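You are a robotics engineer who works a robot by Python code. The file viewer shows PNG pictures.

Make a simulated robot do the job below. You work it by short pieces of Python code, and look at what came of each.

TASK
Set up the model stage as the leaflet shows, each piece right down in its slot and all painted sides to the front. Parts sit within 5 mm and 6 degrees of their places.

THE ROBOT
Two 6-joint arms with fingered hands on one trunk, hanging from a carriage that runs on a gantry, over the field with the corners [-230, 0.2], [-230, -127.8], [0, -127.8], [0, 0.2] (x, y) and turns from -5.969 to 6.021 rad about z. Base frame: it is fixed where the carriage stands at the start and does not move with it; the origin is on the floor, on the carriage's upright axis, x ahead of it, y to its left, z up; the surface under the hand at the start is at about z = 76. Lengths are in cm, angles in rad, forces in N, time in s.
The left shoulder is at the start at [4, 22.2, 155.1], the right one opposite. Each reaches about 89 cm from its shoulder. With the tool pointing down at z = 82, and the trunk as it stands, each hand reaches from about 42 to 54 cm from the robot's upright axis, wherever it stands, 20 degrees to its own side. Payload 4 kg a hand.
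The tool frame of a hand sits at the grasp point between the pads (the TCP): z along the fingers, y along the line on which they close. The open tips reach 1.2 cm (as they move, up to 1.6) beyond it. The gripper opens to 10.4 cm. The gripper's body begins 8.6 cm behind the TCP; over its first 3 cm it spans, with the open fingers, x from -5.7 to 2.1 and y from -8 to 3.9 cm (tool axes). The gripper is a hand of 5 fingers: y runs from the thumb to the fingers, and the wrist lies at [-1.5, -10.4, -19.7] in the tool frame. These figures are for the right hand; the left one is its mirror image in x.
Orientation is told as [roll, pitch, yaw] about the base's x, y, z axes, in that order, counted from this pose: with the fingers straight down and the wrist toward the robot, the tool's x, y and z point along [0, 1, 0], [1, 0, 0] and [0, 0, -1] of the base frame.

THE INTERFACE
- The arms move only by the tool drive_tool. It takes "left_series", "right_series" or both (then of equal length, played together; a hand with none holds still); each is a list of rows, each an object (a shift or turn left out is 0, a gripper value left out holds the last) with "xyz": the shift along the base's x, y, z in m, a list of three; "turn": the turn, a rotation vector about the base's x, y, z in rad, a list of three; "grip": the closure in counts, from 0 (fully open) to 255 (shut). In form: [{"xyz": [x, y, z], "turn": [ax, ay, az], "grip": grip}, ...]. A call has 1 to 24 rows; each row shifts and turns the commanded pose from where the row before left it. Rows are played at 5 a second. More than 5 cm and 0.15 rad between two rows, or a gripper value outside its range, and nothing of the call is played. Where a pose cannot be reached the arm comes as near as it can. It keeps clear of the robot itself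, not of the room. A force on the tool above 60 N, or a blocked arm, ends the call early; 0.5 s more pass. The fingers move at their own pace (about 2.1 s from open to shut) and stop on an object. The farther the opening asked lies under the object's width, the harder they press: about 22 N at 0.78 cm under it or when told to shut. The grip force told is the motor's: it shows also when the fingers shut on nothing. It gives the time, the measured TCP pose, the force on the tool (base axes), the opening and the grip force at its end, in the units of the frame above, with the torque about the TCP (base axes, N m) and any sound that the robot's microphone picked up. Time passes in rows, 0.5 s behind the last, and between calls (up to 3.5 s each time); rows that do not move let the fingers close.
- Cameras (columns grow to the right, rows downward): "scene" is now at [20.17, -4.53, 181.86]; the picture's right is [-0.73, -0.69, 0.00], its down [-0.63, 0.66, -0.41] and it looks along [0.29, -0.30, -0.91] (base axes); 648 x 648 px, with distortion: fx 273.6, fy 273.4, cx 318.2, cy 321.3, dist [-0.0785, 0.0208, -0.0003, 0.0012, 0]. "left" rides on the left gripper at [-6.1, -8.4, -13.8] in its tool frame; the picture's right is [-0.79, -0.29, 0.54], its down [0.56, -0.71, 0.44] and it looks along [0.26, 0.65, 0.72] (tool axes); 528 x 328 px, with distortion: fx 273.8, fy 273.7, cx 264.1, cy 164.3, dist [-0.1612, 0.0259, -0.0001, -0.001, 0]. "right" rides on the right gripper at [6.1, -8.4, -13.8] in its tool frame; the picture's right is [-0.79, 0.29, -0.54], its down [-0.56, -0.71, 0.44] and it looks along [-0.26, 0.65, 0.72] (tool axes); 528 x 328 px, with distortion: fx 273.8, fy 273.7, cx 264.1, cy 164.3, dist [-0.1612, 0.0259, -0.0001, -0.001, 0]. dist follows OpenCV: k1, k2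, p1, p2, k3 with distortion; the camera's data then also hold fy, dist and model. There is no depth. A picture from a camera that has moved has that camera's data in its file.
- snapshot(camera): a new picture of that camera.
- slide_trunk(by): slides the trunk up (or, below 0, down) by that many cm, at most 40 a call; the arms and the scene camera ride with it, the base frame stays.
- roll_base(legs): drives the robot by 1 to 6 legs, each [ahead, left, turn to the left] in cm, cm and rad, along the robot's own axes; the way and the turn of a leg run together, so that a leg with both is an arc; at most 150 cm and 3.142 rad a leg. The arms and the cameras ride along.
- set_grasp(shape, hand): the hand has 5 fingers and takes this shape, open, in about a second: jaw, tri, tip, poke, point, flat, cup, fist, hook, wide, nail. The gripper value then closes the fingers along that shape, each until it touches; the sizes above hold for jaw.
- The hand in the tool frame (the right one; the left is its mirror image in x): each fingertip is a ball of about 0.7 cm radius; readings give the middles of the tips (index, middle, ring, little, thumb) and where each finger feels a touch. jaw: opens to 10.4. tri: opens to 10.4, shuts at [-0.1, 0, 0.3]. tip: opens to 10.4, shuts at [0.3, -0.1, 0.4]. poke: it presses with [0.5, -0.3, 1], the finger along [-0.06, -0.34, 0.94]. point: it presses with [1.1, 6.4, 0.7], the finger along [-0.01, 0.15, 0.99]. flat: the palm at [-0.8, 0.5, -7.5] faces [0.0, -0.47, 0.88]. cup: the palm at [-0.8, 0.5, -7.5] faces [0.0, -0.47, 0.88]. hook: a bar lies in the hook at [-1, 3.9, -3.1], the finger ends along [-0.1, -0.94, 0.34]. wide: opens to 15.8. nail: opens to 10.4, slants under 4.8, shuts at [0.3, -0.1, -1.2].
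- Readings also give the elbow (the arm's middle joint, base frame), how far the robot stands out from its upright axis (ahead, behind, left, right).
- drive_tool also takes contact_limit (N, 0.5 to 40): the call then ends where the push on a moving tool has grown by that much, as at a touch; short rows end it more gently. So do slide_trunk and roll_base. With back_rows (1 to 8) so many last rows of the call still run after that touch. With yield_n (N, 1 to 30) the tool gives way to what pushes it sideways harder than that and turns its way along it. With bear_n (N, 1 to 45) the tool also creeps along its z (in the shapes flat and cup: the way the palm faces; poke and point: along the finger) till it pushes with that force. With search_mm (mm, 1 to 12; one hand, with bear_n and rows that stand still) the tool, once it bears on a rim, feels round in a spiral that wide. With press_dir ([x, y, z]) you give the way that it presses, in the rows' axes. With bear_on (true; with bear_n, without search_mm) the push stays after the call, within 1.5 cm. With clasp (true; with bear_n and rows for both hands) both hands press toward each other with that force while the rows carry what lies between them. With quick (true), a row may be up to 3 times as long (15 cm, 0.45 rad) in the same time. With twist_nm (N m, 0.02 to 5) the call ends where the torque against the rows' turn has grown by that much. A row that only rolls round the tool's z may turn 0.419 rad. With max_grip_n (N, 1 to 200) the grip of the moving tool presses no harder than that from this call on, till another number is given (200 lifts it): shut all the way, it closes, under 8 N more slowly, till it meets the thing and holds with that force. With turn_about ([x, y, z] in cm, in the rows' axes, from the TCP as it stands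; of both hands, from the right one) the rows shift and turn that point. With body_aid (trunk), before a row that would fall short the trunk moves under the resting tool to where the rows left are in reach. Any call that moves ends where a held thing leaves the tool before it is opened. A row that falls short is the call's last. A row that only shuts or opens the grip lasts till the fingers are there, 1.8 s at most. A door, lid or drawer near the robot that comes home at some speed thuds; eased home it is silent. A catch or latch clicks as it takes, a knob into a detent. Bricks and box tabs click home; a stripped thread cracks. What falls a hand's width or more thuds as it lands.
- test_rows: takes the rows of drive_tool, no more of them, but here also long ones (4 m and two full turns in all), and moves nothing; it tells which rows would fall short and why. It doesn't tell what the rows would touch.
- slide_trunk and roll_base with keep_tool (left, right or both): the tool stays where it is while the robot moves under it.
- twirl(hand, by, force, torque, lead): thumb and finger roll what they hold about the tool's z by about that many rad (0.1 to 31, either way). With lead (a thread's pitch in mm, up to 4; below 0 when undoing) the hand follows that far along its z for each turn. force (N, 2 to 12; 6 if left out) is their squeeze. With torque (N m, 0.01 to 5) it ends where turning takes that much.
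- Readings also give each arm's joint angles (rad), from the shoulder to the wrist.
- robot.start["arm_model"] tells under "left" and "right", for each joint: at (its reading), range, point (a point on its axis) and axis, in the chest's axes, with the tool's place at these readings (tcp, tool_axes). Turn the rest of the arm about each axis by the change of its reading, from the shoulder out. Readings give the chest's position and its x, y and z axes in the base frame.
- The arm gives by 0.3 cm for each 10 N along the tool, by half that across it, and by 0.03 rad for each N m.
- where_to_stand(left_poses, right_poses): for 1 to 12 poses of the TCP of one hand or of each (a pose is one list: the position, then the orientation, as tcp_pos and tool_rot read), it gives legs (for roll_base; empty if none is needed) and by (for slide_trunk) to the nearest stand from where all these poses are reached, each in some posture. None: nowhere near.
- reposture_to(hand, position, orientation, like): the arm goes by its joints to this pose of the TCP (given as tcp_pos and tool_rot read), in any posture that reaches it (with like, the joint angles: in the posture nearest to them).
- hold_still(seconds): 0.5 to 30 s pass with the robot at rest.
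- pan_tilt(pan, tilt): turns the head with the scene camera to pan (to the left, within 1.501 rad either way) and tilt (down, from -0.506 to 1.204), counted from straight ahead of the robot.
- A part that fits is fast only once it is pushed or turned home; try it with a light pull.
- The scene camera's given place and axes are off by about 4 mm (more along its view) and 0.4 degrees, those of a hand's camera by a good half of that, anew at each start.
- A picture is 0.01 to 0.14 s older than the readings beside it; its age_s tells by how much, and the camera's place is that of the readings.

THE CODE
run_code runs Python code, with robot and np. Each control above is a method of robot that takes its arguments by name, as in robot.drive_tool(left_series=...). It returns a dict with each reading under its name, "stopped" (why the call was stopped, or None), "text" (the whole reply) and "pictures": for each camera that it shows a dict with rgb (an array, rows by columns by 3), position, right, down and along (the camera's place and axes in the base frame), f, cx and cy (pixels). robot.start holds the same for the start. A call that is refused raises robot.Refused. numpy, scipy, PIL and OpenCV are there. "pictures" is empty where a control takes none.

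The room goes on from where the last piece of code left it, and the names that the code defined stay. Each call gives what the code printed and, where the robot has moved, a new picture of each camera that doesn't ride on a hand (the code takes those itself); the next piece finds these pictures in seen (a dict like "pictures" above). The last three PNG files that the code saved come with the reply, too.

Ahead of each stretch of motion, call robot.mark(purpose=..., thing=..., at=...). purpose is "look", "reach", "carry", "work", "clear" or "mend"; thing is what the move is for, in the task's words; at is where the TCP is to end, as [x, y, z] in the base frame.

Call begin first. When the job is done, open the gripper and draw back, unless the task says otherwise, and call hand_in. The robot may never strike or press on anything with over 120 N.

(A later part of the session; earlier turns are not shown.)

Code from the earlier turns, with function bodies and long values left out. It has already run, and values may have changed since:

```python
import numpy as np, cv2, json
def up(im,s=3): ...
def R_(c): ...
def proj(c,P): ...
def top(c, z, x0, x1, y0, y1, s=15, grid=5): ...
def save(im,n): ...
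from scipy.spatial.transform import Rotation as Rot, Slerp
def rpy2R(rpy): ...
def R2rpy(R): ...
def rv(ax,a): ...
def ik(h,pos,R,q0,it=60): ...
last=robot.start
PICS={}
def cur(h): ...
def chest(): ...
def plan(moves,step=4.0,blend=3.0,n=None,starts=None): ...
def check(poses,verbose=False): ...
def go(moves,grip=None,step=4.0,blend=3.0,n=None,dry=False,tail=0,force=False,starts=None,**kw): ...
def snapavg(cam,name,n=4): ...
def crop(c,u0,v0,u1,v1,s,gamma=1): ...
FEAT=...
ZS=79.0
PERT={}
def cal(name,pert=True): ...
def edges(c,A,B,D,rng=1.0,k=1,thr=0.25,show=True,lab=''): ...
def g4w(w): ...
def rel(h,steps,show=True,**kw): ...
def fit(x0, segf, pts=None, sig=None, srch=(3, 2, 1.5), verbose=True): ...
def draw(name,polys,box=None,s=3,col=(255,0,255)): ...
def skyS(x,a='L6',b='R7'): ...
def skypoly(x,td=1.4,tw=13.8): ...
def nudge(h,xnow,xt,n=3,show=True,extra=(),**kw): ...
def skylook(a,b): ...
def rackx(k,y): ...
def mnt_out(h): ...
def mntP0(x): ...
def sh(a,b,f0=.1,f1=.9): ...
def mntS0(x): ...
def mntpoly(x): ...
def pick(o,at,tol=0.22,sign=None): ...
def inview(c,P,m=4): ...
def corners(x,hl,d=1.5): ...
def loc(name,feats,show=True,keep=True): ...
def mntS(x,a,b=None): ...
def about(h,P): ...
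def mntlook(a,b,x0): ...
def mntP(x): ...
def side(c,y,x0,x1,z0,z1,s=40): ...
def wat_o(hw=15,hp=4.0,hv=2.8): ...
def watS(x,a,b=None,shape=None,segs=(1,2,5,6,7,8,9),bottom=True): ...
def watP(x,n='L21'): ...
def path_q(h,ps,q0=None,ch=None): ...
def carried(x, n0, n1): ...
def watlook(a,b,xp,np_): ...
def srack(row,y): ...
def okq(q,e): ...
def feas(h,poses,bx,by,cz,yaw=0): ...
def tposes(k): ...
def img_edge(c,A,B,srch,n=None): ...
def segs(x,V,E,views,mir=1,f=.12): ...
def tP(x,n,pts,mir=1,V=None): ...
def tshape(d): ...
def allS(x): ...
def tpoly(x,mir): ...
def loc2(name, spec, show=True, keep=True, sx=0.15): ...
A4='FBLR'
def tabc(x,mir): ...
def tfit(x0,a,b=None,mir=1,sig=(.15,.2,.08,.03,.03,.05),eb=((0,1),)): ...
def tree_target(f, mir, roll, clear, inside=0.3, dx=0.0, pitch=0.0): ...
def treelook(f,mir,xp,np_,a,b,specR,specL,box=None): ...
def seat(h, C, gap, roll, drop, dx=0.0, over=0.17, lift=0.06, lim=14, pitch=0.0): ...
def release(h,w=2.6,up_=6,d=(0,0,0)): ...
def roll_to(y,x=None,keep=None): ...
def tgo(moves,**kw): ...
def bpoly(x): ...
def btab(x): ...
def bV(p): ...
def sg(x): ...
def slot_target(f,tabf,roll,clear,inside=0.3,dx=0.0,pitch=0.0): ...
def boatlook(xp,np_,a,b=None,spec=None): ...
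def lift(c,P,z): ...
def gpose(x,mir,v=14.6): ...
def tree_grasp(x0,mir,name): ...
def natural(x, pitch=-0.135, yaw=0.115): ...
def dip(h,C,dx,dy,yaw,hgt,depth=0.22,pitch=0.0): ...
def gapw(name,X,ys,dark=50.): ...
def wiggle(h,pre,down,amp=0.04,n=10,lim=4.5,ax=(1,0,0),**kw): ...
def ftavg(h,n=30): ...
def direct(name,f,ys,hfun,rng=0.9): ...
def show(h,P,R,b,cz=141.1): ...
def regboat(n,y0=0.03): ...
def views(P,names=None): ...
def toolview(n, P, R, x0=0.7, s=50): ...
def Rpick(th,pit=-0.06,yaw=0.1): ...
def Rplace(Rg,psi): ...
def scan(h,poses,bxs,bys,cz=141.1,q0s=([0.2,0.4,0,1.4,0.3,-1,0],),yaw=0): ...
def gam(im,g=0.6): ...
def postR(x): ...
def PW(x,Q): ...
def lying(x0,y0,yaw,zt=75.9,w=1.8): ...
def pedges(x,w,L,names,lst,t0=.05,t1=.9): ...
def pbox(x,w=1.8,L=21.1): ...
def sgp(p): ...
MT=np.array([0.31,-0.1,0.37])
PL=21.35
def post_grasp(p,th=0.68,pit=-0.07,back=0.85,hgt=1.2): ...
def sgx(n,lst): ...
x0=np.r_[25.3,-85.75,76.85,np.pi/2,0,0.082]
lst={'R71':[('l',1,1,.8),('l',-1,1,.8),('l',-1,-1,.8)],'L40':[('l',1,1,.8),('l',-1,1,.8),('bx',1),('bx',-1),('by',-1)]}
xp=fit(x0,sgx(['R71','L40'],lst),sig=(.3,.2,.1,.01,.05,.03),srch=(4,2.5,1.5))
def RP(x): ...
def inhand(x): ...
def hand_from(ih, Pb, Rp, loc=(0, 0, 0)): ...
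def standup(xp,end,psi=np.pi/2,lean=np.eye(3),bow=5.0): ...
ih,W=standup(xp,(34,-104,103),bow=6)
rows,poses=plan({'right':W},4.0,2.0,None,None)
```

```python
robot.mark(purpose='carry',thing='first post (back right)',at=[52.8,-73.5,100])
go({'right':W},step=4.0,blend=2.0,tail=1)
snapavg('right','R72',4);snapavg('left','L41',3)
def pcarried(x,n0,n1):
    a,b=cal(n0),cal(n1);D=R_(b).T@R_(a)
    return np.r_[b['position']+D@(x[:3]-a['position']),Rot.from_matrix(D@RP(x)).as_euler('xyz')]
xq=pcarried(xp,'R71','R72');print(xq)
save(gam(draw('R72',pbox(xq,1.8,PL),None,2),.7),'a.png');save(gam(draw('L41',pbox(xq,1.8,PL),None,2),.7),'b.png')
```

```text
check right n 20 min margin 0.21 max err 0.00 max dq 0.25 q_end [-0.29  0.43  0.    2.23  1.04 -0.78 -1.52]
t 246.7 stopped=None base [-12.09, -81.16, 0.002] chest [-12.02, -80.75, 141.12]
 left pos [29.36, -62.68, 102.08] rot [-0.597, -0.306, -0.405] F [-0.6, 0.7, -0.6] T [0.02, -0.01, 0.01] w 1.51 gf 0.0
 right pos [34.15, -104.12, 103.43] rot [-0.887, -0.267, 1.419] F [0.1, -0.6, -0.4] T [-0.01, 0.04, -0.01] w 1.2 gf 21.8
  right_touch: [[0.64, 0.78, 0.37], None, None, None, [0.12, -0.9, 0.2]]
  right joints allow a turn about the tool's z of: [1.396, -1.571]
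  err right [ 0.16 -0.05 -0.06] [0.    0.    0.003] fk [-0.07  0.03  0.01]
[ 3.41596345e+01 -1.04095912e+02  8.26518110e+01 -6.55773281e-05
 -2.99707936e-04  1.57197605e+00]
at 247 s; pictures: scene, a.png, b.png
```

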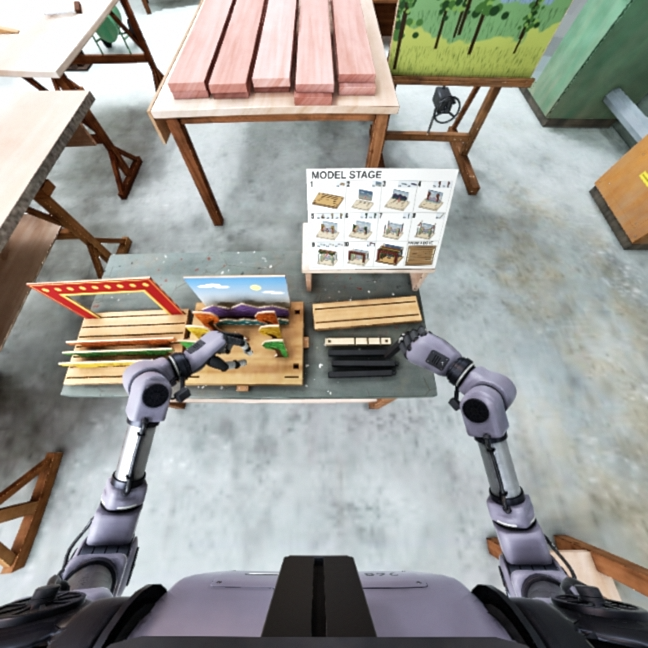

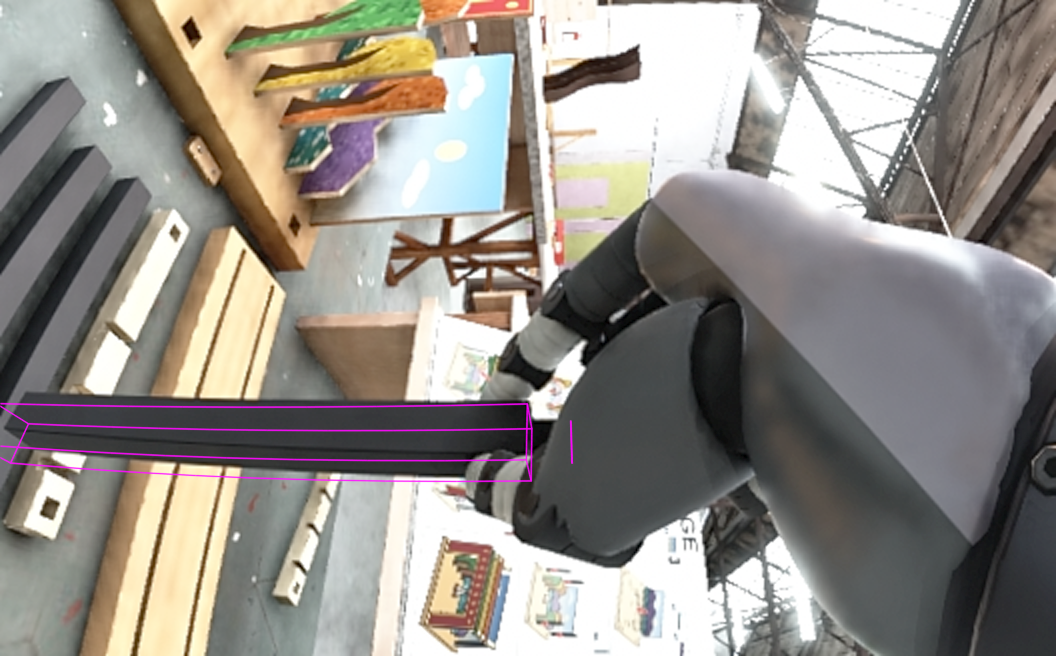

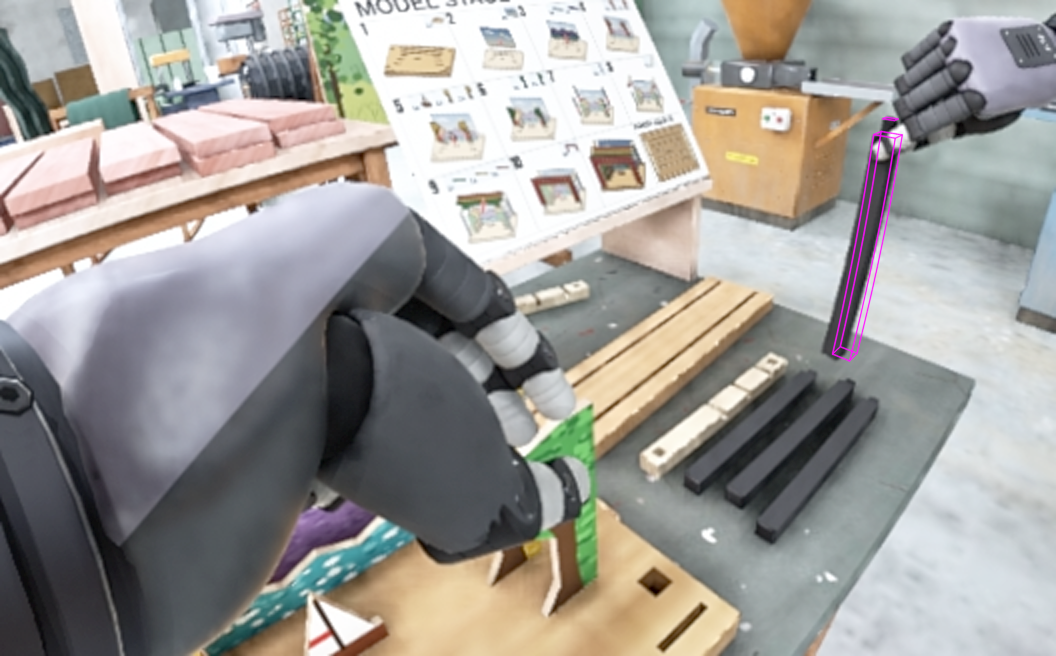

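```python
loc2('L41',{'hFR':A4,'pR':A4})
def pvis(x,n,t0=.04,t1=.85,bottom=True):
    # silhouette long edges and visible bottom edges
    c=cal(n);o=RP(x).T@(c['position']-x[:3]);h=.9;out=[]
    vx=[s for s in(1,-1) if s*o[0]>h];vy=[s for s in(1,-1) if s*o[1]>h]
    for a in(1,-1):
        for b in(1,-1):
            if (a in vx)+(b in vy)==1:out.append(('l',a,b,t1))
    if bottom:out+=[('by',a) for a in vx]+[('bx',b) for b in vy]
    return out
def pfit(x0,names,sig=(.5,.5,.1,.03,.03,.04),srch=(4,2.5,1.5),M=None,verbose=True,**kw):
    # parameters about the pinch point
    loc=np.array([0,0,PL-0.85]);M0=PW(x0,[loc])[0] if M is None else M;R0=RP(x0)
    def tox(p):
        R=Rot.from_rotvec(p[3:6]).as_matrix()@R0;return np.r_[p[:3]-R@loc,Rot.from_matrix(R).as_euler('xyz')]
    lst={n:pvis(x0,n,**kw) for n in names}
    p=fit(np.r_[M0,0,0,0],lambda p:pedges(tox(p),1.8,PL,names,lst),sig=(.12,.12,.12,*sig[3:]),srch=srch,verbose=verbose)
    x=tox(p);print('post',x.round(3));return x
def pmove(x,t=(0,0,0),d=(0,0,0),loc=(0,0,PL-0.85)):
    loc=np.array(loc,float);M=PW(x,[loc])[0];R=Rot.from_rotvec(t).as_matrix()@RP(x);return np.r_[M+d-R@loc,Rot.from_matrix(R).as_euler('xyz')]
xq1=pfit(pmove(xq,(0.05,-0.06,0)),['R72','L41'])
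save(gam(draw('R72',pbox(xq1,1.8,PL),(0,170,300,270),3.5),.6),'a.png');save(gam(draw('L41',pbox(xq1,1.8,PL),(390,40,470,200),6),.7),'b.png')
print(inhand(xq1)[0],ih[0])
```

```text
L41 off [-0.05  0.1  -0.01] hFRF 0.01 hFRB 0.00 hFRL -0.01 hFRR 0.01 pRF -0.00 pRB -0.01 pRR -0.01
fit [ 3.41470e+01 -1.04011e+02  1.03258e+02 -4.00000e-03  2.30000e-02
 -4.90000e-02] 
 sd [0.023 0.015 0.053 0.001 0.002 0.01 ]
  res ['R72:12 0.05/0.14', 'R72:12 -0.05/0.10', 'R72:1 -0.14/0.00', 'R72:1 -0.24/0.00', 'L41:12 -0.09/0.08', 'L41:12 0.06/0.06', 'L41:1 -0.30/0.00', 'L41:1 0.11/0.00']
post [ 3.49600e+01 -1.03112e+02  8.27930e+01 -3.80000e-02 -4.60000e-02
  1.52400e+00]
[15.24932886 -4.36522818 13.2643596 ] [15.71866093 -5.46518501 12.79846855]
at 247 s; pictures: a.png, b.png
```

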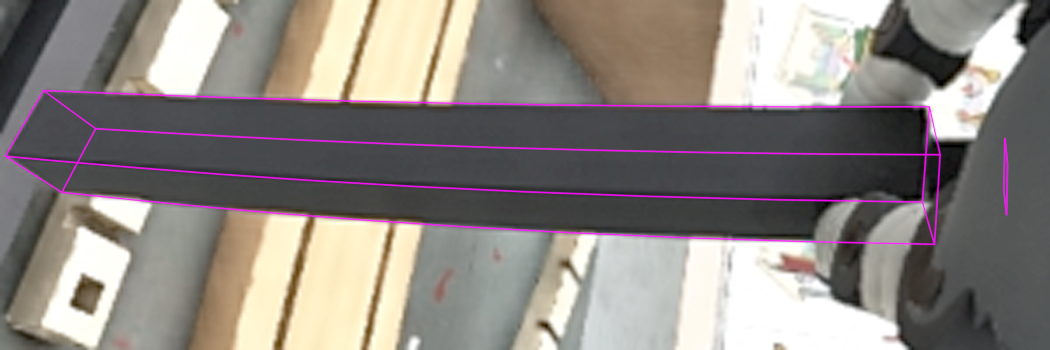

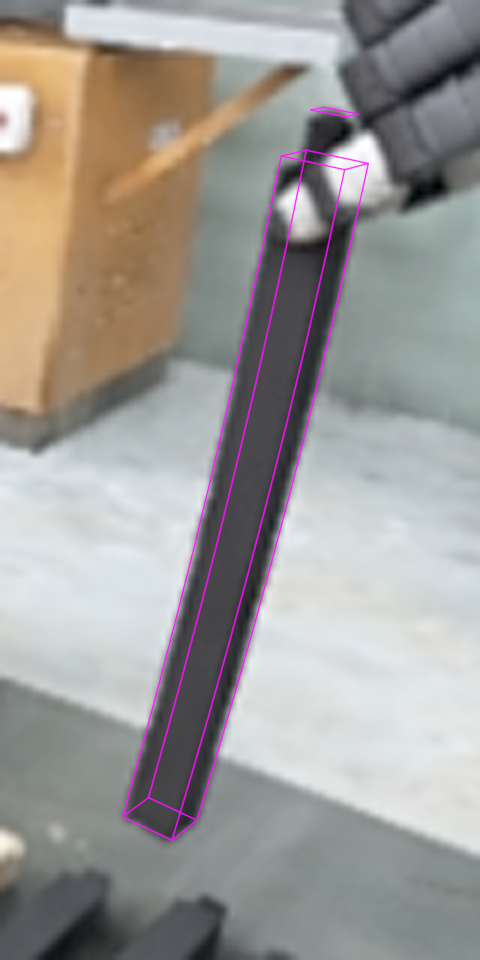

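```python
def post_target(f,al=0.14,sx=-1,sy=1,clear=0.6,m=0.3,psi=np.pi/2):
    R=Rot.from_rotvec([-sy*al,sx*al,0]).as_matrix()@rv([0,0,1],psi)
    Q=np.array([[a,b,0] for a in(.9,-.9) for b in(.9,-.9)])@R.T;lo=Q[np.argmin(Q[:,2])]
    C=np.array([FEAT[f][0]+sx*(.9-m),FEAT[f][1]+sy*(.9-m),ZS+clear])
    return np.r_[C-lo,Rot.from_matrix(R).as_euler('xyz')]
def pcorners(x):
    Q=PW(x,[[a,b,0] for a,b in((.9,.9),(.9,-.9),(-.9,-.9),(-.9,.9))]);return Q
def hpoly(f):
    X,Y=FEAT[f][:2];return np.array([[X+a*.9,Y+b*.9,ZS] for a,b in((1,1),(1,-1),(-1,-1),(-1,1),(1,1))])
xq1=pfit(xq1,['R72','L41'],verbose=False)
ih=inhand(xq1);xt=post_target('hBR',clear=0.8);Ph,Rh=hand_from(ih,xt[:3],RP(xt));print(Ph,R2rpy(Rh),pcorners(xt).round(2))
for b in (-56,-58):show('right',Ph,Rh,(-12,b))
roll_to(-57,-12)
P0,R0=cur('right')
tgo({'right':[(Ph+[-6,-4.5,2.5],Rh),(Ph+[-1,-1.2,1.2],Rh),(Ph,Rh)]},tail=1,step=3.0)
snapavg('right','R73',8)
xq=pcarried(xq1,'R72','R73')
save(gam(draw('R73',pbox(xq,1.8,PL)+[hpoly('hBR')],None,2),.7),'a.png')
```

```text
post [ 3.49560e+01 -1.03114e+02  8.28070e+01 -3.70000e-02 -4.60000e-02
  1.52200e+00]
[ 50.24888134 -71.01030443 100.4112116 ] [-1.00873977 -0.09187061  1.48461562] [[ 52.23 -72.9   79.89]
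 [ 54.01 -72.88  80.14]
 [ 53.99 -74.66  80.39]
 [ 52.21 -74.68  80.14]]
(-12, -56) [ 50.2 -71.  100.4] [ 0.2  -0.05  0.    1.7   0.73 -0.97 -1.93] 0.0 True
(-12, -58) [ 50.2 -71.  100.4] [ 0.2  -0.11  0.    1.7   0.68 -0.98 -1.94] 0.0 True
roll t 248.8 None [-12.11, -57.1, 141.15] [1.0, -0.0058, 0.0] L [29.29, -39.04, 102.16] R [33.94, -80.42, 103.39]
 check right n 9 min margin 0.31 max err 0.00 max dq 0.10 q_end [ 0.21 -0.09  0.    1.69  0.7  -0.98 -1.95]
t 251.1 stopped=None base [-12.02, -57.0, -0.006] chest [-12.1, -57.09, 141.15]
 left pos [29.29, -39.05, 102.16] rot [-0.598, -0.306, -0.405] F [0.9, 0.2, 0.4] T [0.0, 0.04, 0.03] w 1.51 gf 0.1
 right pos [50.29, -70.96, 100.42] rot [-1.008, -0.089, 1.484] F [-0.2, 0.3, -1.3] T [0.0, 0.04, -0.03] w 1.23 gf 22.6
  right_touch: [[0.58, 0.83, 0.42], None, None, None, [0.17, -1.01, 0.18]]
  right joints allow a turn about the tool's z of: [1.047, -0.698]
  err right [0.04 0.05 0.01] [-0.003  0.001 -0.001] fk [-0.01  0.01  0.09]
at 251 s; pictures: scene, a.png
```

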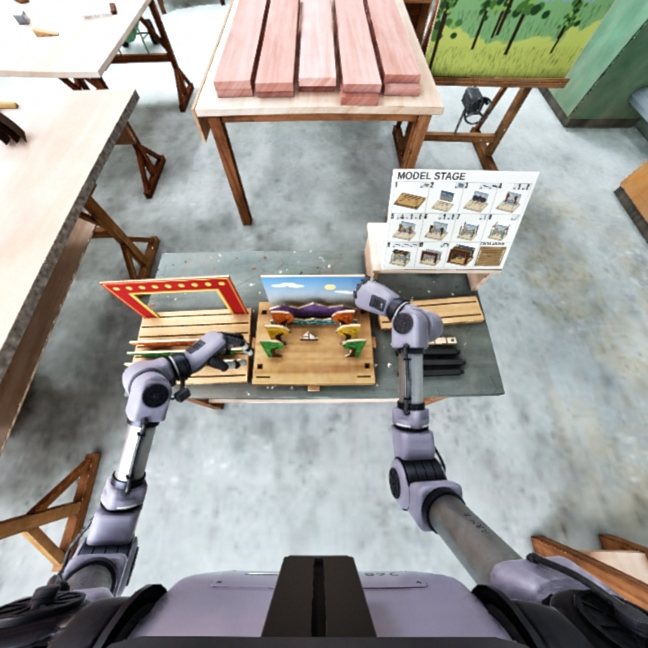

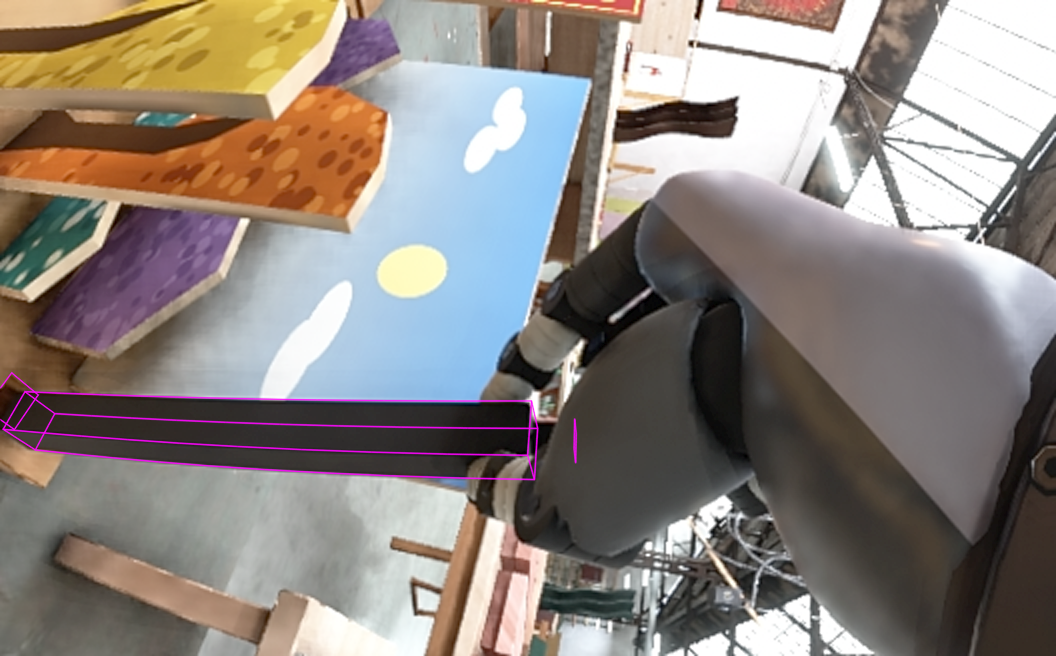

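```python
snapavg('right','R73',16)
xq=pcarried(xq1,'R72','R73')
xq2=pfit(xq,['R73'],sig=(0,0,0,.01,.01,.02),srch=(2,1.5))
a=gam(draw('R73',pbox(xq2,1.8,PL)+[hpoly('hBR')],(0,170,50,250),11),.55);b=gam(crop(cal('R73'),0,170,50,250,11),.55)
save(np.hstack([a,b]),'a.png')
X,Y=FEAT['hBR'][:2]
save(gam(top(cal('R73'),ZS,X-2.5,X+4.5,Y-3.5,Y+3.5,110,grid=1),.55),'b.png');print(pcorners(xq2).round(2),cal('R73')['position'])
```

```text
fit [ 5.0649e+01 -7.1053e+01  1.0016e+02 -1.0000e-03  7.0000e-03 -7.0000e-03] 
 sd [0.091 0.049 0.118 0.004 0.008 0.016]
  res ['R73:12 0.01/0.09', 'R73:12 -0.01/0.08', 'R73:0 0.00/0.00', 'R73:0 0.00/0.00']
post [ 53.223 -73.974  80.033  -0.128   0.142   1.553]
[[ 52.35 -73.08  79.79]
 [ 54.13 -73.08  80.02]
 [ 54.1  -74.86  80.27]
 [ 52.31 -74.86  80.05]] [ 35.05520824 -78.11571786 102.11516995]
at 251 s; pictures: a.png, b.png
```

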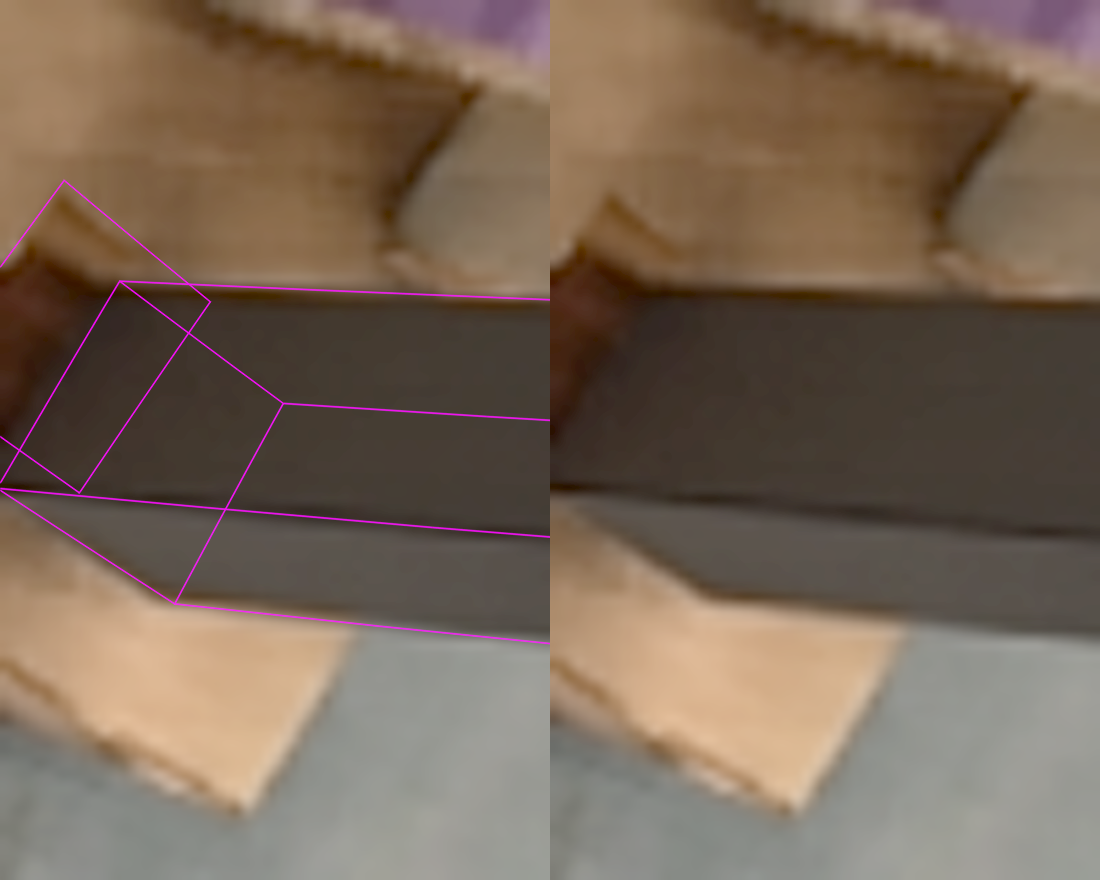

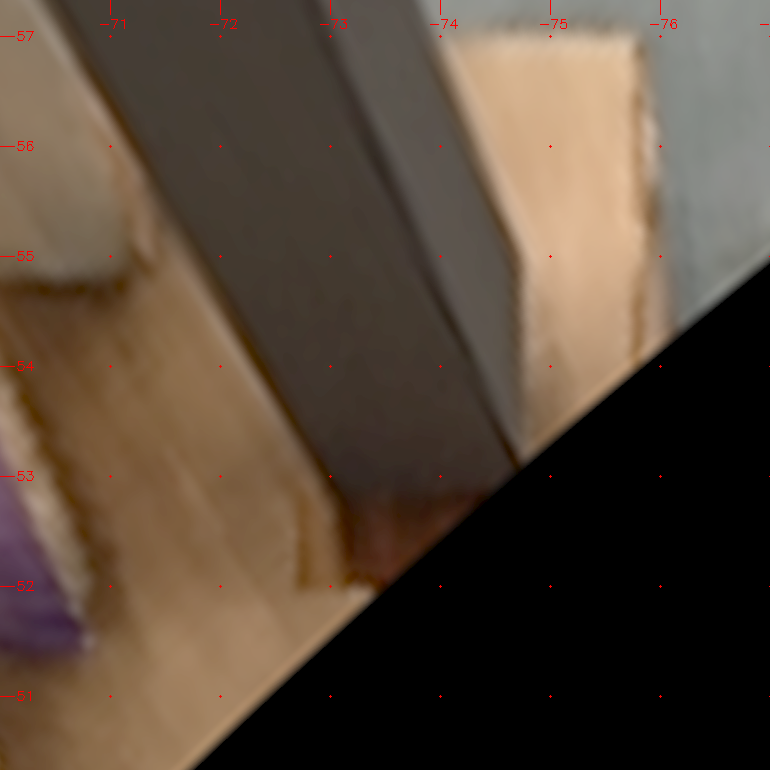

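```python
def prof(n,x,t0,t1):
    # edge offsets (px, across the post) of the three visible long edges
    c=cal(n);o=RP(x).T@(c['position']-x[:3]);vx=int(np.sign(o[0]));vy=int(np.sign(o[1]));out=[]
    for a,b in((-vx,vy),(vx,vy),(vx,-vy)):
        A,B=PW(x,[[a*.9,b*.9,t0],[a*.9,b*.9,t1]]);uv=proj(c,A+(B-A)*np.linspace(0,1,40)[:,None]);d=uv[-1]-uv[0];nr=np.array([-d[1],d[0]])/np.hypot(*d)
        off=np.arange(-3,3.01,.1);g=(uv[:,None,:]+off[None,:,None]*nr).astype(np.float32)
        pr=cv2.remap(c['rgb'].astype(np.float32),g[...,0],g[...,1],cv2.INTER_CUBIC).mean(0);gr=np.linalg.norm(np.gradient(pr,axis=0),axis=1)
        w=np.clip(gr-.5*gr.max(),0,None);out.append(round(float((w*off).sum()/w.sum()),2))
    return out
for t in((1,5),(6,10),(11,15)):print(t,prof('R73',xq2,*t))
for yw in(-.02,.02):print(yw,prof('R73',pmove(xq2,RP(xq2)[:,2]*yw),11,15))
c=cal('R73')
edges(c,[53.3,-74.7,ZS],[54.9,-74.7,ZS],[0,1,0],0.5,k=4,lab='post right')
edges(c,[54.5,-75.7,ZS],[56.8,-75.7,ZS],[0,1,0],0.5,k=3,lab='floor right')
edges(c,[52.8,-73.3,ZS],[52.8,-74.2,ZS],[1,0,0],0.5,k=2,lab='post front')
o=c['position'];print([ (o+(q-o)*(ZS-o[2])/(q[2]-o[2])).round(2) for q in pcorners(xq2)])
```

```text
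(1, 5) [-0.07, 0.6, 0.06]
(6, 10) [0.03, 0.51, 0.01]
(11, 15) [-0.0, 0.3, -0.04]
-0.02 [0.09, 0.69, -0.18]
0.02 [-0.1, -0.08, 0.11]
post right [ 53.5 -74.7  79.1] -0.38 (3) 95,63,38>72,47,28 | -0.21 (2) 83,55,32>54,40,28 | -0.06 (5) 72,47,28>32,25,20 | 0.11 (5) 50,37,26>18,13,9
post right [ 53.9 -74.7  79.1] -0.06 (12) 95,65,43>39,32,26 | 0.30 (4) 39,33,27>19,14,10
post right [ 54.3 -74.7  79.1] -0.06 (21) 125,88,59>38,31,23
post right [ 54.7 -74.7  79.1] -0.06 (26) 154,110,75>38,30,22
floor right [ 54.9 -75.7  79.1] -0.33 (6) 65,64,58>124,85,54 | -0.12 (9) 99,75,55>179,127,85
floor right [ 55.6 -75.7  79.1] -0.23 (8) 79,77,69>161,111,70 | -0.04 (17) 116,85,59>197,140,93
floor right [ 56.4 -75.7  79.1] -0.24 (10) 81,83,78>137,95,59 | -0.15 (6) 85,80,69>188,138,95 | -0.04 (18) 121,98,77>192,139,93
post front [ 52.8 -73.5  79.1] -0.38 (1) 29,9,3>22,7,2 | -0.19 (1) 26,9,3>16,7,3 | 0.01 (1) 19,6,2>14,8,6 | 0.29 (1) 14,8,5>17,10,8
post front [ 52.8 -74.   79.1] -0.18 (1) 24,8,2>14,4,1 | 0.07 (1) 16,5,1>16,9,7 | 0.35 (0) 16,9,6>18,11,8
[array([ 52.89, -72.92,  79.09]), array([ 54.94, -72.87,  79.09]), array([ 55.14, -74.69,  79.09]), array([ 53.07, -74.72,  79.09])]
at 251 s; pictures: none, as the robot has not moved
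```

```python
z0=cur('right')[0][2]
rel('right',[{'d':(0,0.1,-0.4)}]+[{'d':(0,0,-0.12)}]*7,contact_limit=2.2)
snapavg('right','R74',12)
save(np.hstack([gam(top(cal(n),ZS,X-2,X+2.5,Y-2.3,Y+2.3,110,grid=1),.5) for n in('R73','R74')]),'b.png');print(cal('R74')['position'])
```

```text
t 253.2 stop=stopped in row 8 (right hand): the force on the tool changed by as much as was asked; the commanded pose now lies on the row's line, as far along as the tool got right [50.26, -71.06, 99.52] [-1.006, -0.091, 1.483] F [0.3, -0.4, 0.8] T [0.0, -0.02, 0.0] w 1.23 gf 22.3
    right_touch [[0.57, 0.74, 0.31], None, None, None, [0.08, -0.98, 0.16]]
    stopped in row 8 (right hand) the force on the tool changed by as much as was asked; the commanded pose now lies on the row's line, as far along as the tool got
[ 35.04481194 -77.95479783 101.29521938]
at 253 s; pictures: scene, b.png
```

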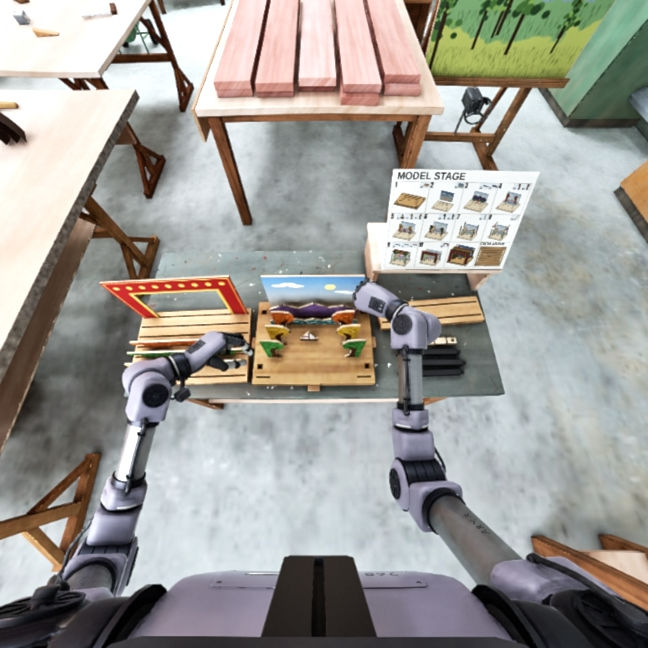

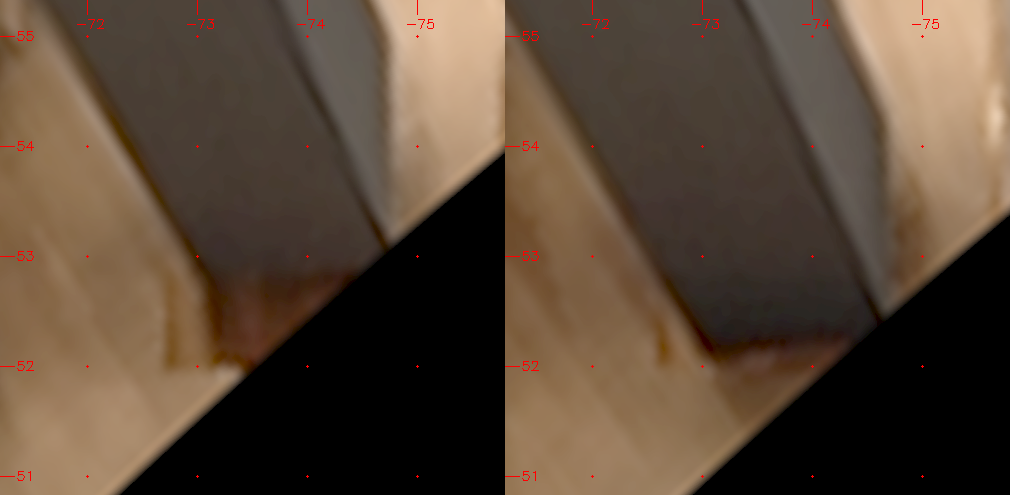

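```python
def post_seat(xnow,f,gx,gy,sx=-1,sy=1,over=0.2,lim=5,depth=1.0,psi=np.pi/2):
    Q=pcorners(xnow);C=Q[np.argmin(Q[:,2])]
    t=Rot.from_matrix(rv([0,0,1],psi)@RP(xnow).T).as_rotvec();d=np.array([sx*(gx+over),sy*(gy+over),0]);bk=-np.array([sx,sy,0])*over
    rows=[{'d':d*.3+[0,0,0.07]},{'d':d*.4},{'d':d*.3}]
    for ft,fz,fb in((.2,.04,0),(.2,.08,0),(.2,.13,0),(.15,.2,.2),(.15,.25,.4),(.1,.3,.4)):rows.append({'d':bk*fb+[0,0,-(depth-0.1)*fz],'t':t*ft})
    return rel('right',rows+[{},{}],contact_limit=lim,turn_about=about('right',C))
xq3=pcarried(xq2,'R73','R74');xq3=pfit(xq3,['R74'],sig=(0,0,0,.01,.01,.005),srch=(2,1.5),bottom=False)
post_seat(xq3,'hBR',0.3,0.35)
snapavg('right','R75',8)
save(np.hstack([gam(top(cal(n),ZS,X-2,X+2.5,Y-2.3,Y+2.3,110,grid=1),.5) for n in('R74','R75')]),'b.png');print(cal('R75')['position'])
save(gam(up(PICS['R75']['rgb'],2),.7),'a.png')
```

```text
fit [ 5.0603e+01 -7.0843e+01  9.9342e+01 -3.0000e-03  4.0000e-03 -0.0000e+00] 
 sd [0.073 0.04  0.118 0.004 0.007 0.005]
  res ['R74:12 0.01/0.09', 'R74:12 -0.01/0.08']
post [ 53.105 -73.809  79.213  -0.124   0.145   1.557]
t 256.1 stop=None right [52.66, -73.66, 98.9] [-0.869, -0.22, 1.465] F [-0.1, -0.5, -0.4] T [-0.06, -0.03, 0.0] w 1.19 gf 22.1
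    left_mean force [-0.05, -0.19, 0.18]
    right_mean force [0.25, 0.11, -0.79]
    right_touch [[0.66, 0.86, 0.37], None, None, None, [0.15, -0.97, 0.28]]
[ 37.5952309  -81.10772795 101.45417305]
at 256 s; pictures: scene, b.png, a.png
```

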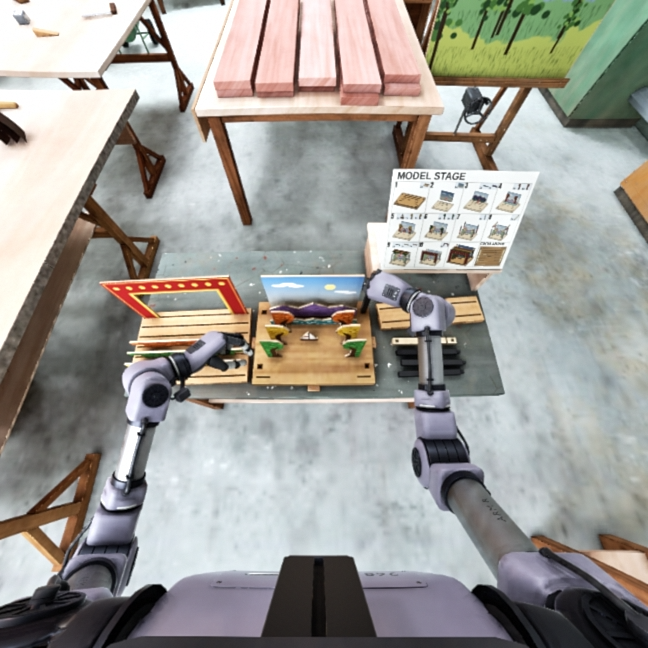

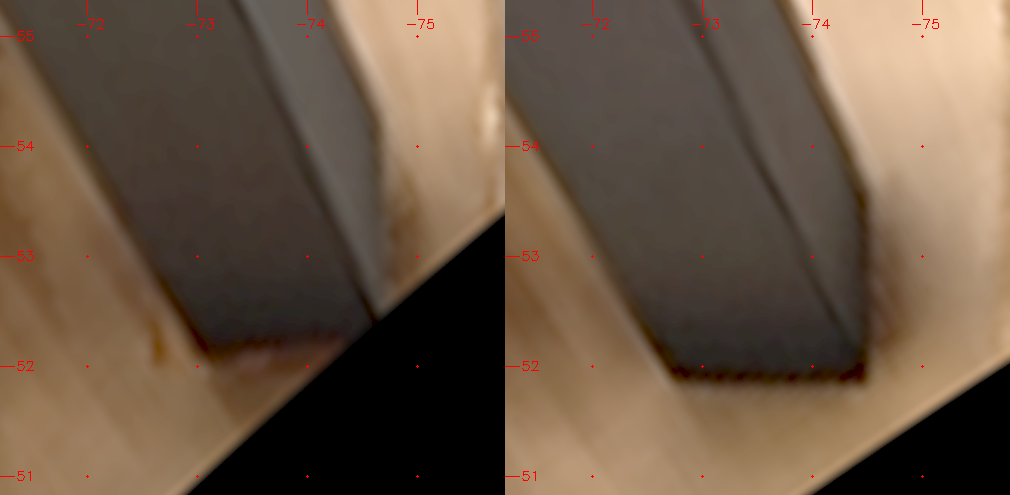

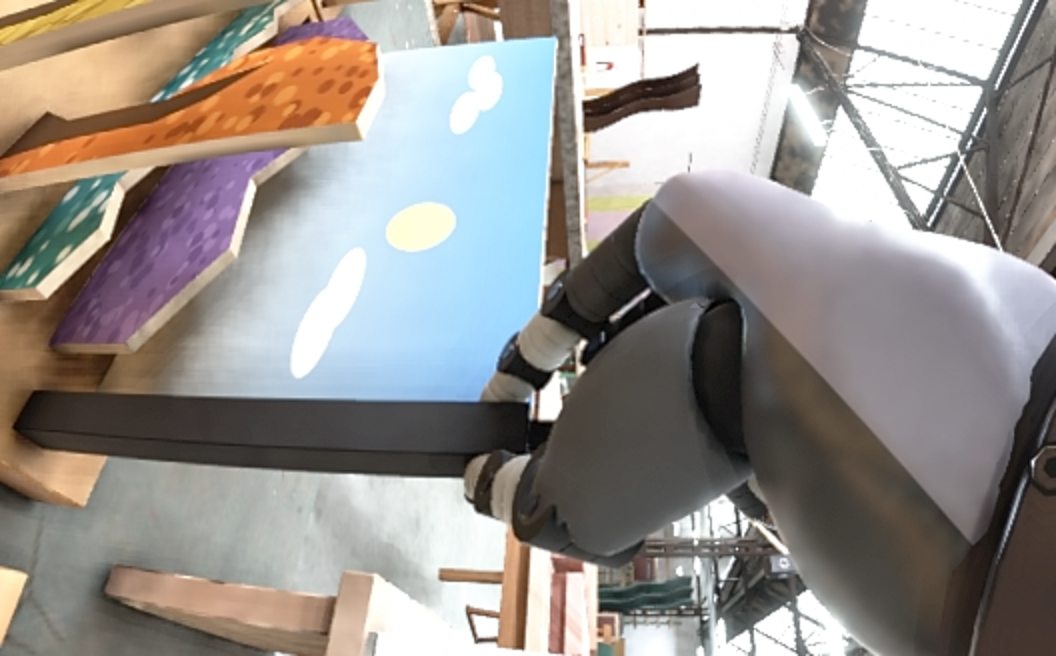

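```python
rel('right',[{'d':(0,0,-0.25)}]*8,contact_limit=6)
snapavg('right','R76',6)
xq4=pfit(pcarried(xq3,'R74','R76'),['R76'],sig=(0,0,0,.02,.02,.02),srch=(2.5,1.5),bottom=False)
print('pinch',PW(xq4,[[0,0,PL-.85]]))
save(gam(draw('R76',pbox(xq4,1.8,PL),(0,170,300,270),3.5),.6),'a.png')
```

```text
t 258.3 stop=stopped in row 8 (right hand): the force on the tool changed by as much as was asked; the commanded pose now lies on the row's line, as far along as the tool got right [52.66, -73.6, 97.58] [-0.875, -0.221, 1.468] F [0.2, 0.5, 2.1] T [-0.03, 0.01, 0.0] w 1.19 gf 21.4
    right_touch [[0.49, 0.77, 0.4], None, None, None, [0.28, -1.04, 0.19]]
    stopped in row 8 (right hand) the force on the tool changed by as much as was asked; the commanded pose now lies on the row's line, as far along as the tool got
fit [ 5.2745e+01 -7.3489e+01  9.7288e+01  5.0000e-03  4.0000e-03 -4.0000e-03] 
 sd [0.092 0.047 0.12  0.004 0.009 0.017]
  res ['R76:12 0.01/0.16', 'R76:12 -0.01/0.10']
post [ 5.2749e+01 -7.3464e+01  7.6788e+01 -0.0000e+00 -1.0000e-03  1.5660e+00]
pinch [[ 52.74512469 -73.48937222  97.28751667]]
at 258 s; pictures: scene, a.png
```

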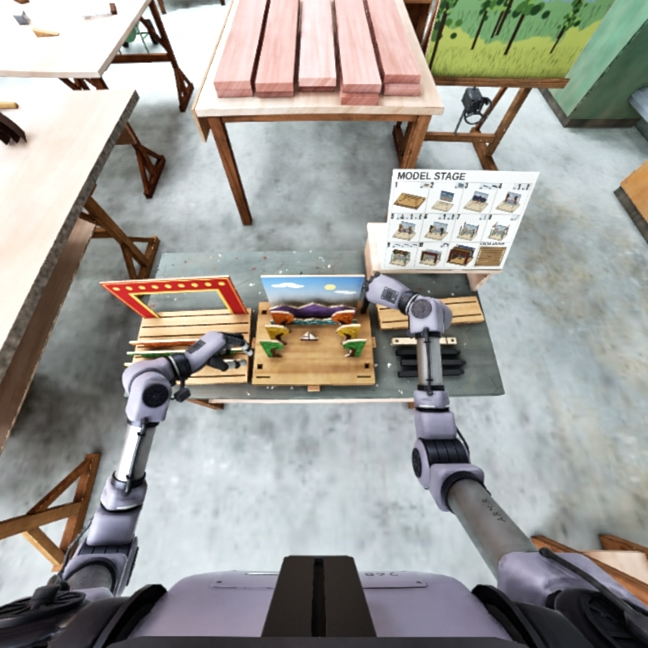

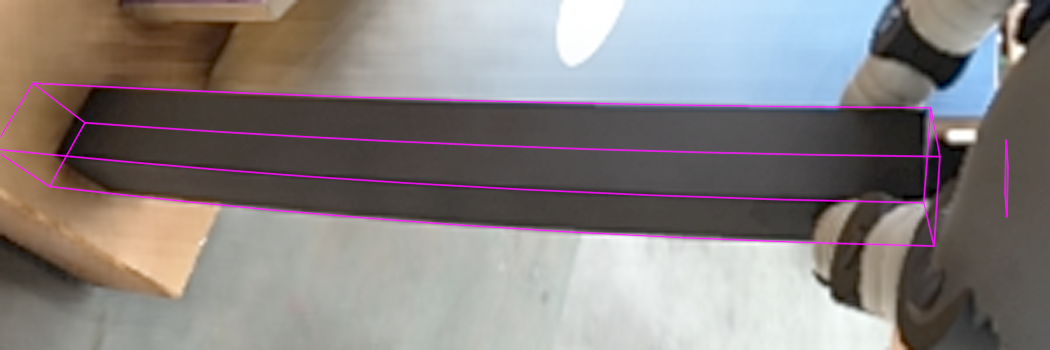

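```python
def post_release(w=2.9):
    rel('right',[{'g':g4w(w)},{'d':(-0.8,0,0.5)},{'d':(-2,0,1.4)},{'d':(-2.5,-0.5,1.6)}])
robot.mark(purpose='clear',thing='first post (back right)',at=[47.4,-74.1,101.1])
post_release()
def post_grasp(p,th=0.75,pit=-0.07,back=0.85,hgt=1.2,dx=0.0):
    x=lying(p[0],p[1],p[2],75.95);M=PW(x,[[dx,hgt-0.9,PL-back]])[0]
    R=rv([0,0,1],p[2]-0.05)@rv([1,0,0],th)@rpy2R([0,pit,-0.185]);return M-R@MT,R,M
lst={'R69':[('l',1,1,.7),('l',-1,1,.7),('bx',1),('by',-1)],'L38':[('l',1,1),('l',-1,1),('bx',-1)]}
PP={}
for k,p in {'P1':[38.0,-84.2,0.0],'P2':[34.3,-85.5,-0.012],'P3':[30.3,-84.2,0.0]}.items():
    PP[k]=fit(p+[0,0,0],lambda p:pedges(lying(p[0],p[1],p[2],75.95),1.8,PL,['R69','L38'],lst),sig=(.3,.3,.02,1,1,1),srch=(2.5,1.5),verbose=False)[:3];print(k,PP[k].round(3))
Pg,Rg,M=post_grasp(PP['P2'],dx=0.05);print(Pg,M)
robot.mark(purpose='reach',thing='second post',at=Pg.round(1).tolist())
roll_to(-81,-12)
P0,R0=cur('right')
def slerp(Ra,Rb,s):return Rot.from_rotvec(Rot.from_matrix(Rb@Ra.T).as_rotvec()*s).as_matrix()@Ra
W=[((40,-107,95),slerp(R0,Rg,.5)),(Pg+[0.3,-1.5,8],slerp(R0,Rg,.93)),(Pg+[0,-0.5,3.5],Rg)]
rows,poses=plan({'right':W},4.0,3.0,None,None);check(poses,True)
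```

```text
t 260.4 stop=None right [47.3, -74.24, 101.08] [-0.875, -0.22, 1.468] F [-0.3, 0.3, 0.3] T [-0.03, -0.01, 0.02] w 3.09 gf 0.1
P1 [ 3.7959e+01 -8.4261e+01 -1.0000e-03]
P2 [ 3.4324e+01 -8.5488e+01 -1.4000e-02]
P3 [ 3.0338e+01 -8.4233e+01 -1.0000e-03]
[  34.07766929 -106.47556904   77.20821423] [  34.09324052 -105.9863159    77.15      ]
roll t 262.5 None [-11.9, -81.05, 140.99] [1.0, -0.0059, 0.0] L [29.4, -63.05, 102.15] R [47.48, -98.39, 101.02]
Traceback (most recent call last):
  File "code147", line 18, in <module>
    rows,poses=plan({'right':W},4.0,3.0,None,None);check(poses,True)
               ~~~~^^^^^^^^^^^^^^^^^^^^^^^^^^^^^^^
  File "code8", line 40, in plan
    while prof(n)[1]*L>step:n+=1
          ~~~~^^^
TypeError: prof() missing 3 required positional arguments: 'x', 't0', and 't1'
at 262 s; pictures: scene
```

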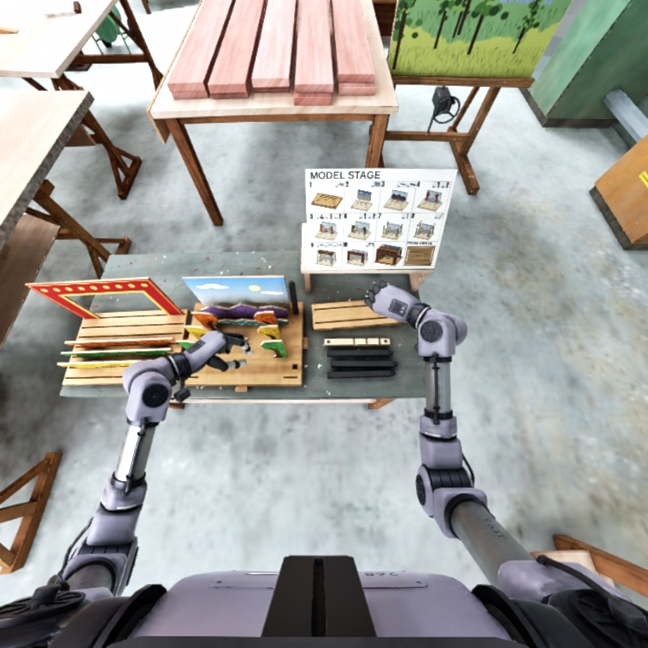

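```python
eprof=prof
def prof(n):
    w=np.ones(n)
    if n>=3: w[0]=w[-1]=0.5
    if n>=7: w[0]=w[-1]=0.35;w[1]=w[-2]=0.75
    return np.cumsum(w)/w.sum(),w.max()/w.sum()
def qrange(moves,step=4.0,blend=3.0):
    rows,poses=plan(moves,step,blend);c,Rc=chest();good=True
    for h,ps in poses.items():
        q=np.array(last[h+'_joint angles']);Q=[];E=[]
        for P,R in ps:q,e,mg=ik(h,Rc.T@(P-c),Rc.T@R,q);Q.append(q);E.append(e)
        Q=np.array(Q);print(h,len(ps),'min',Q.min(0).round(2),'max',Q.max(0).round(2),'err %.2f'%max(E));good&=all(okq(q,e) for q,e in zip(Q,E))
    return good
def sgo(moves,**kw):
    if not qrange(moves,kw.get('step',4.0),kw.get('blend',3.0)):raise RuntimeError('posture limits')
    return tgo(moves,**kw)
sgo({'right':W},step=4.3,tail=1,grip={'right':g4w(2.55)})
snapavg('right','R77',4);snapavg('left','L42',3);loc2('L42',{'hFR':A4,'pR':A4})
def post_look(k,a,b):
    l={a:[('l',1,1,.7),('l',-1,1,.7),('bx',1),('by',-1)],b:[('l',1,1),('l',-1,1),('bx',-1)]}
    p=fit(list(PP[k])+[0,0,0],lambda p:pedges(lying(p[0],p[1],p[2],75.95),1.8,PL,[a,b],l),sig=(.3,.3,.02,1,1,1),srch=(2.5,1.5),verbose=False)[:3];print(k,p.round(3),PP[k].round(3))
    save(gam(draw(a,pbox(lying(*p,75.95),1.8,PL),(0,100,340,300),3)),'a.png');return p
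p=post_look('P2','R77','L42');print(last['right_fingertips'])
```

```text
right 17 min [-0.11  0.08  0.    1.45  0.86 -1.03 -1.69] max [ 0.15  0.31  0.    1.84  0.94 -0.7   0.12] err 0.00
 check right n 17 min margin 0.48 max err 0.00 max dq 0.15 q_end [-0.07  0.25  0.    1.45  0.94 -0.7   0.12]
t 266.6 stopped=None base [-11.85, -81.04, -0.008] chest [-11.9, -81.07, 140.99]
 left pos [29.39, -63.07, 102.15] rot [-0.596, -0.304, -0.404] F [-0.6, 0.2, 0.6] T [0.01, 0.0, 0.0] w 1.51 gf 0.0
 right pos [33.97, -106.73, 80.81] rot [0.74, 0.077, -0.251] F [-0.8, 0.9, 0.1] T [-0.01, -0.01, -0.02] w 2.43 gf 0.0
  right joints allow a turn about the tool's z of: [2.618, -1.047]
  err right [-0.11  0.25  0.1 ] [ 0.004  0.002 -0.004] fk [-0.12  0.18 -0.01]
L42 off [ 0.04  0.09 -0.01] hFRF 0.03 hFRB 0.00 hFRL -0.00 hFRR 0.02 pRF -0.01 pRB -0.02 pRR -0.01
P2 [ 3.4367e+01 -8.5581e+01 -1.5000e-02] [ 3.4324e+01 -8.5488e+01 -1.4000e-02]
[[0.74, 1.87, 0.39], [-1.05, -0.41, -4.68], [-2.59, -0.63, -5.54], [-4.17, -0.9, -6.11], [0.07, -2.0, 0.26]]
at 267 s; pictures: scene, a.png
```

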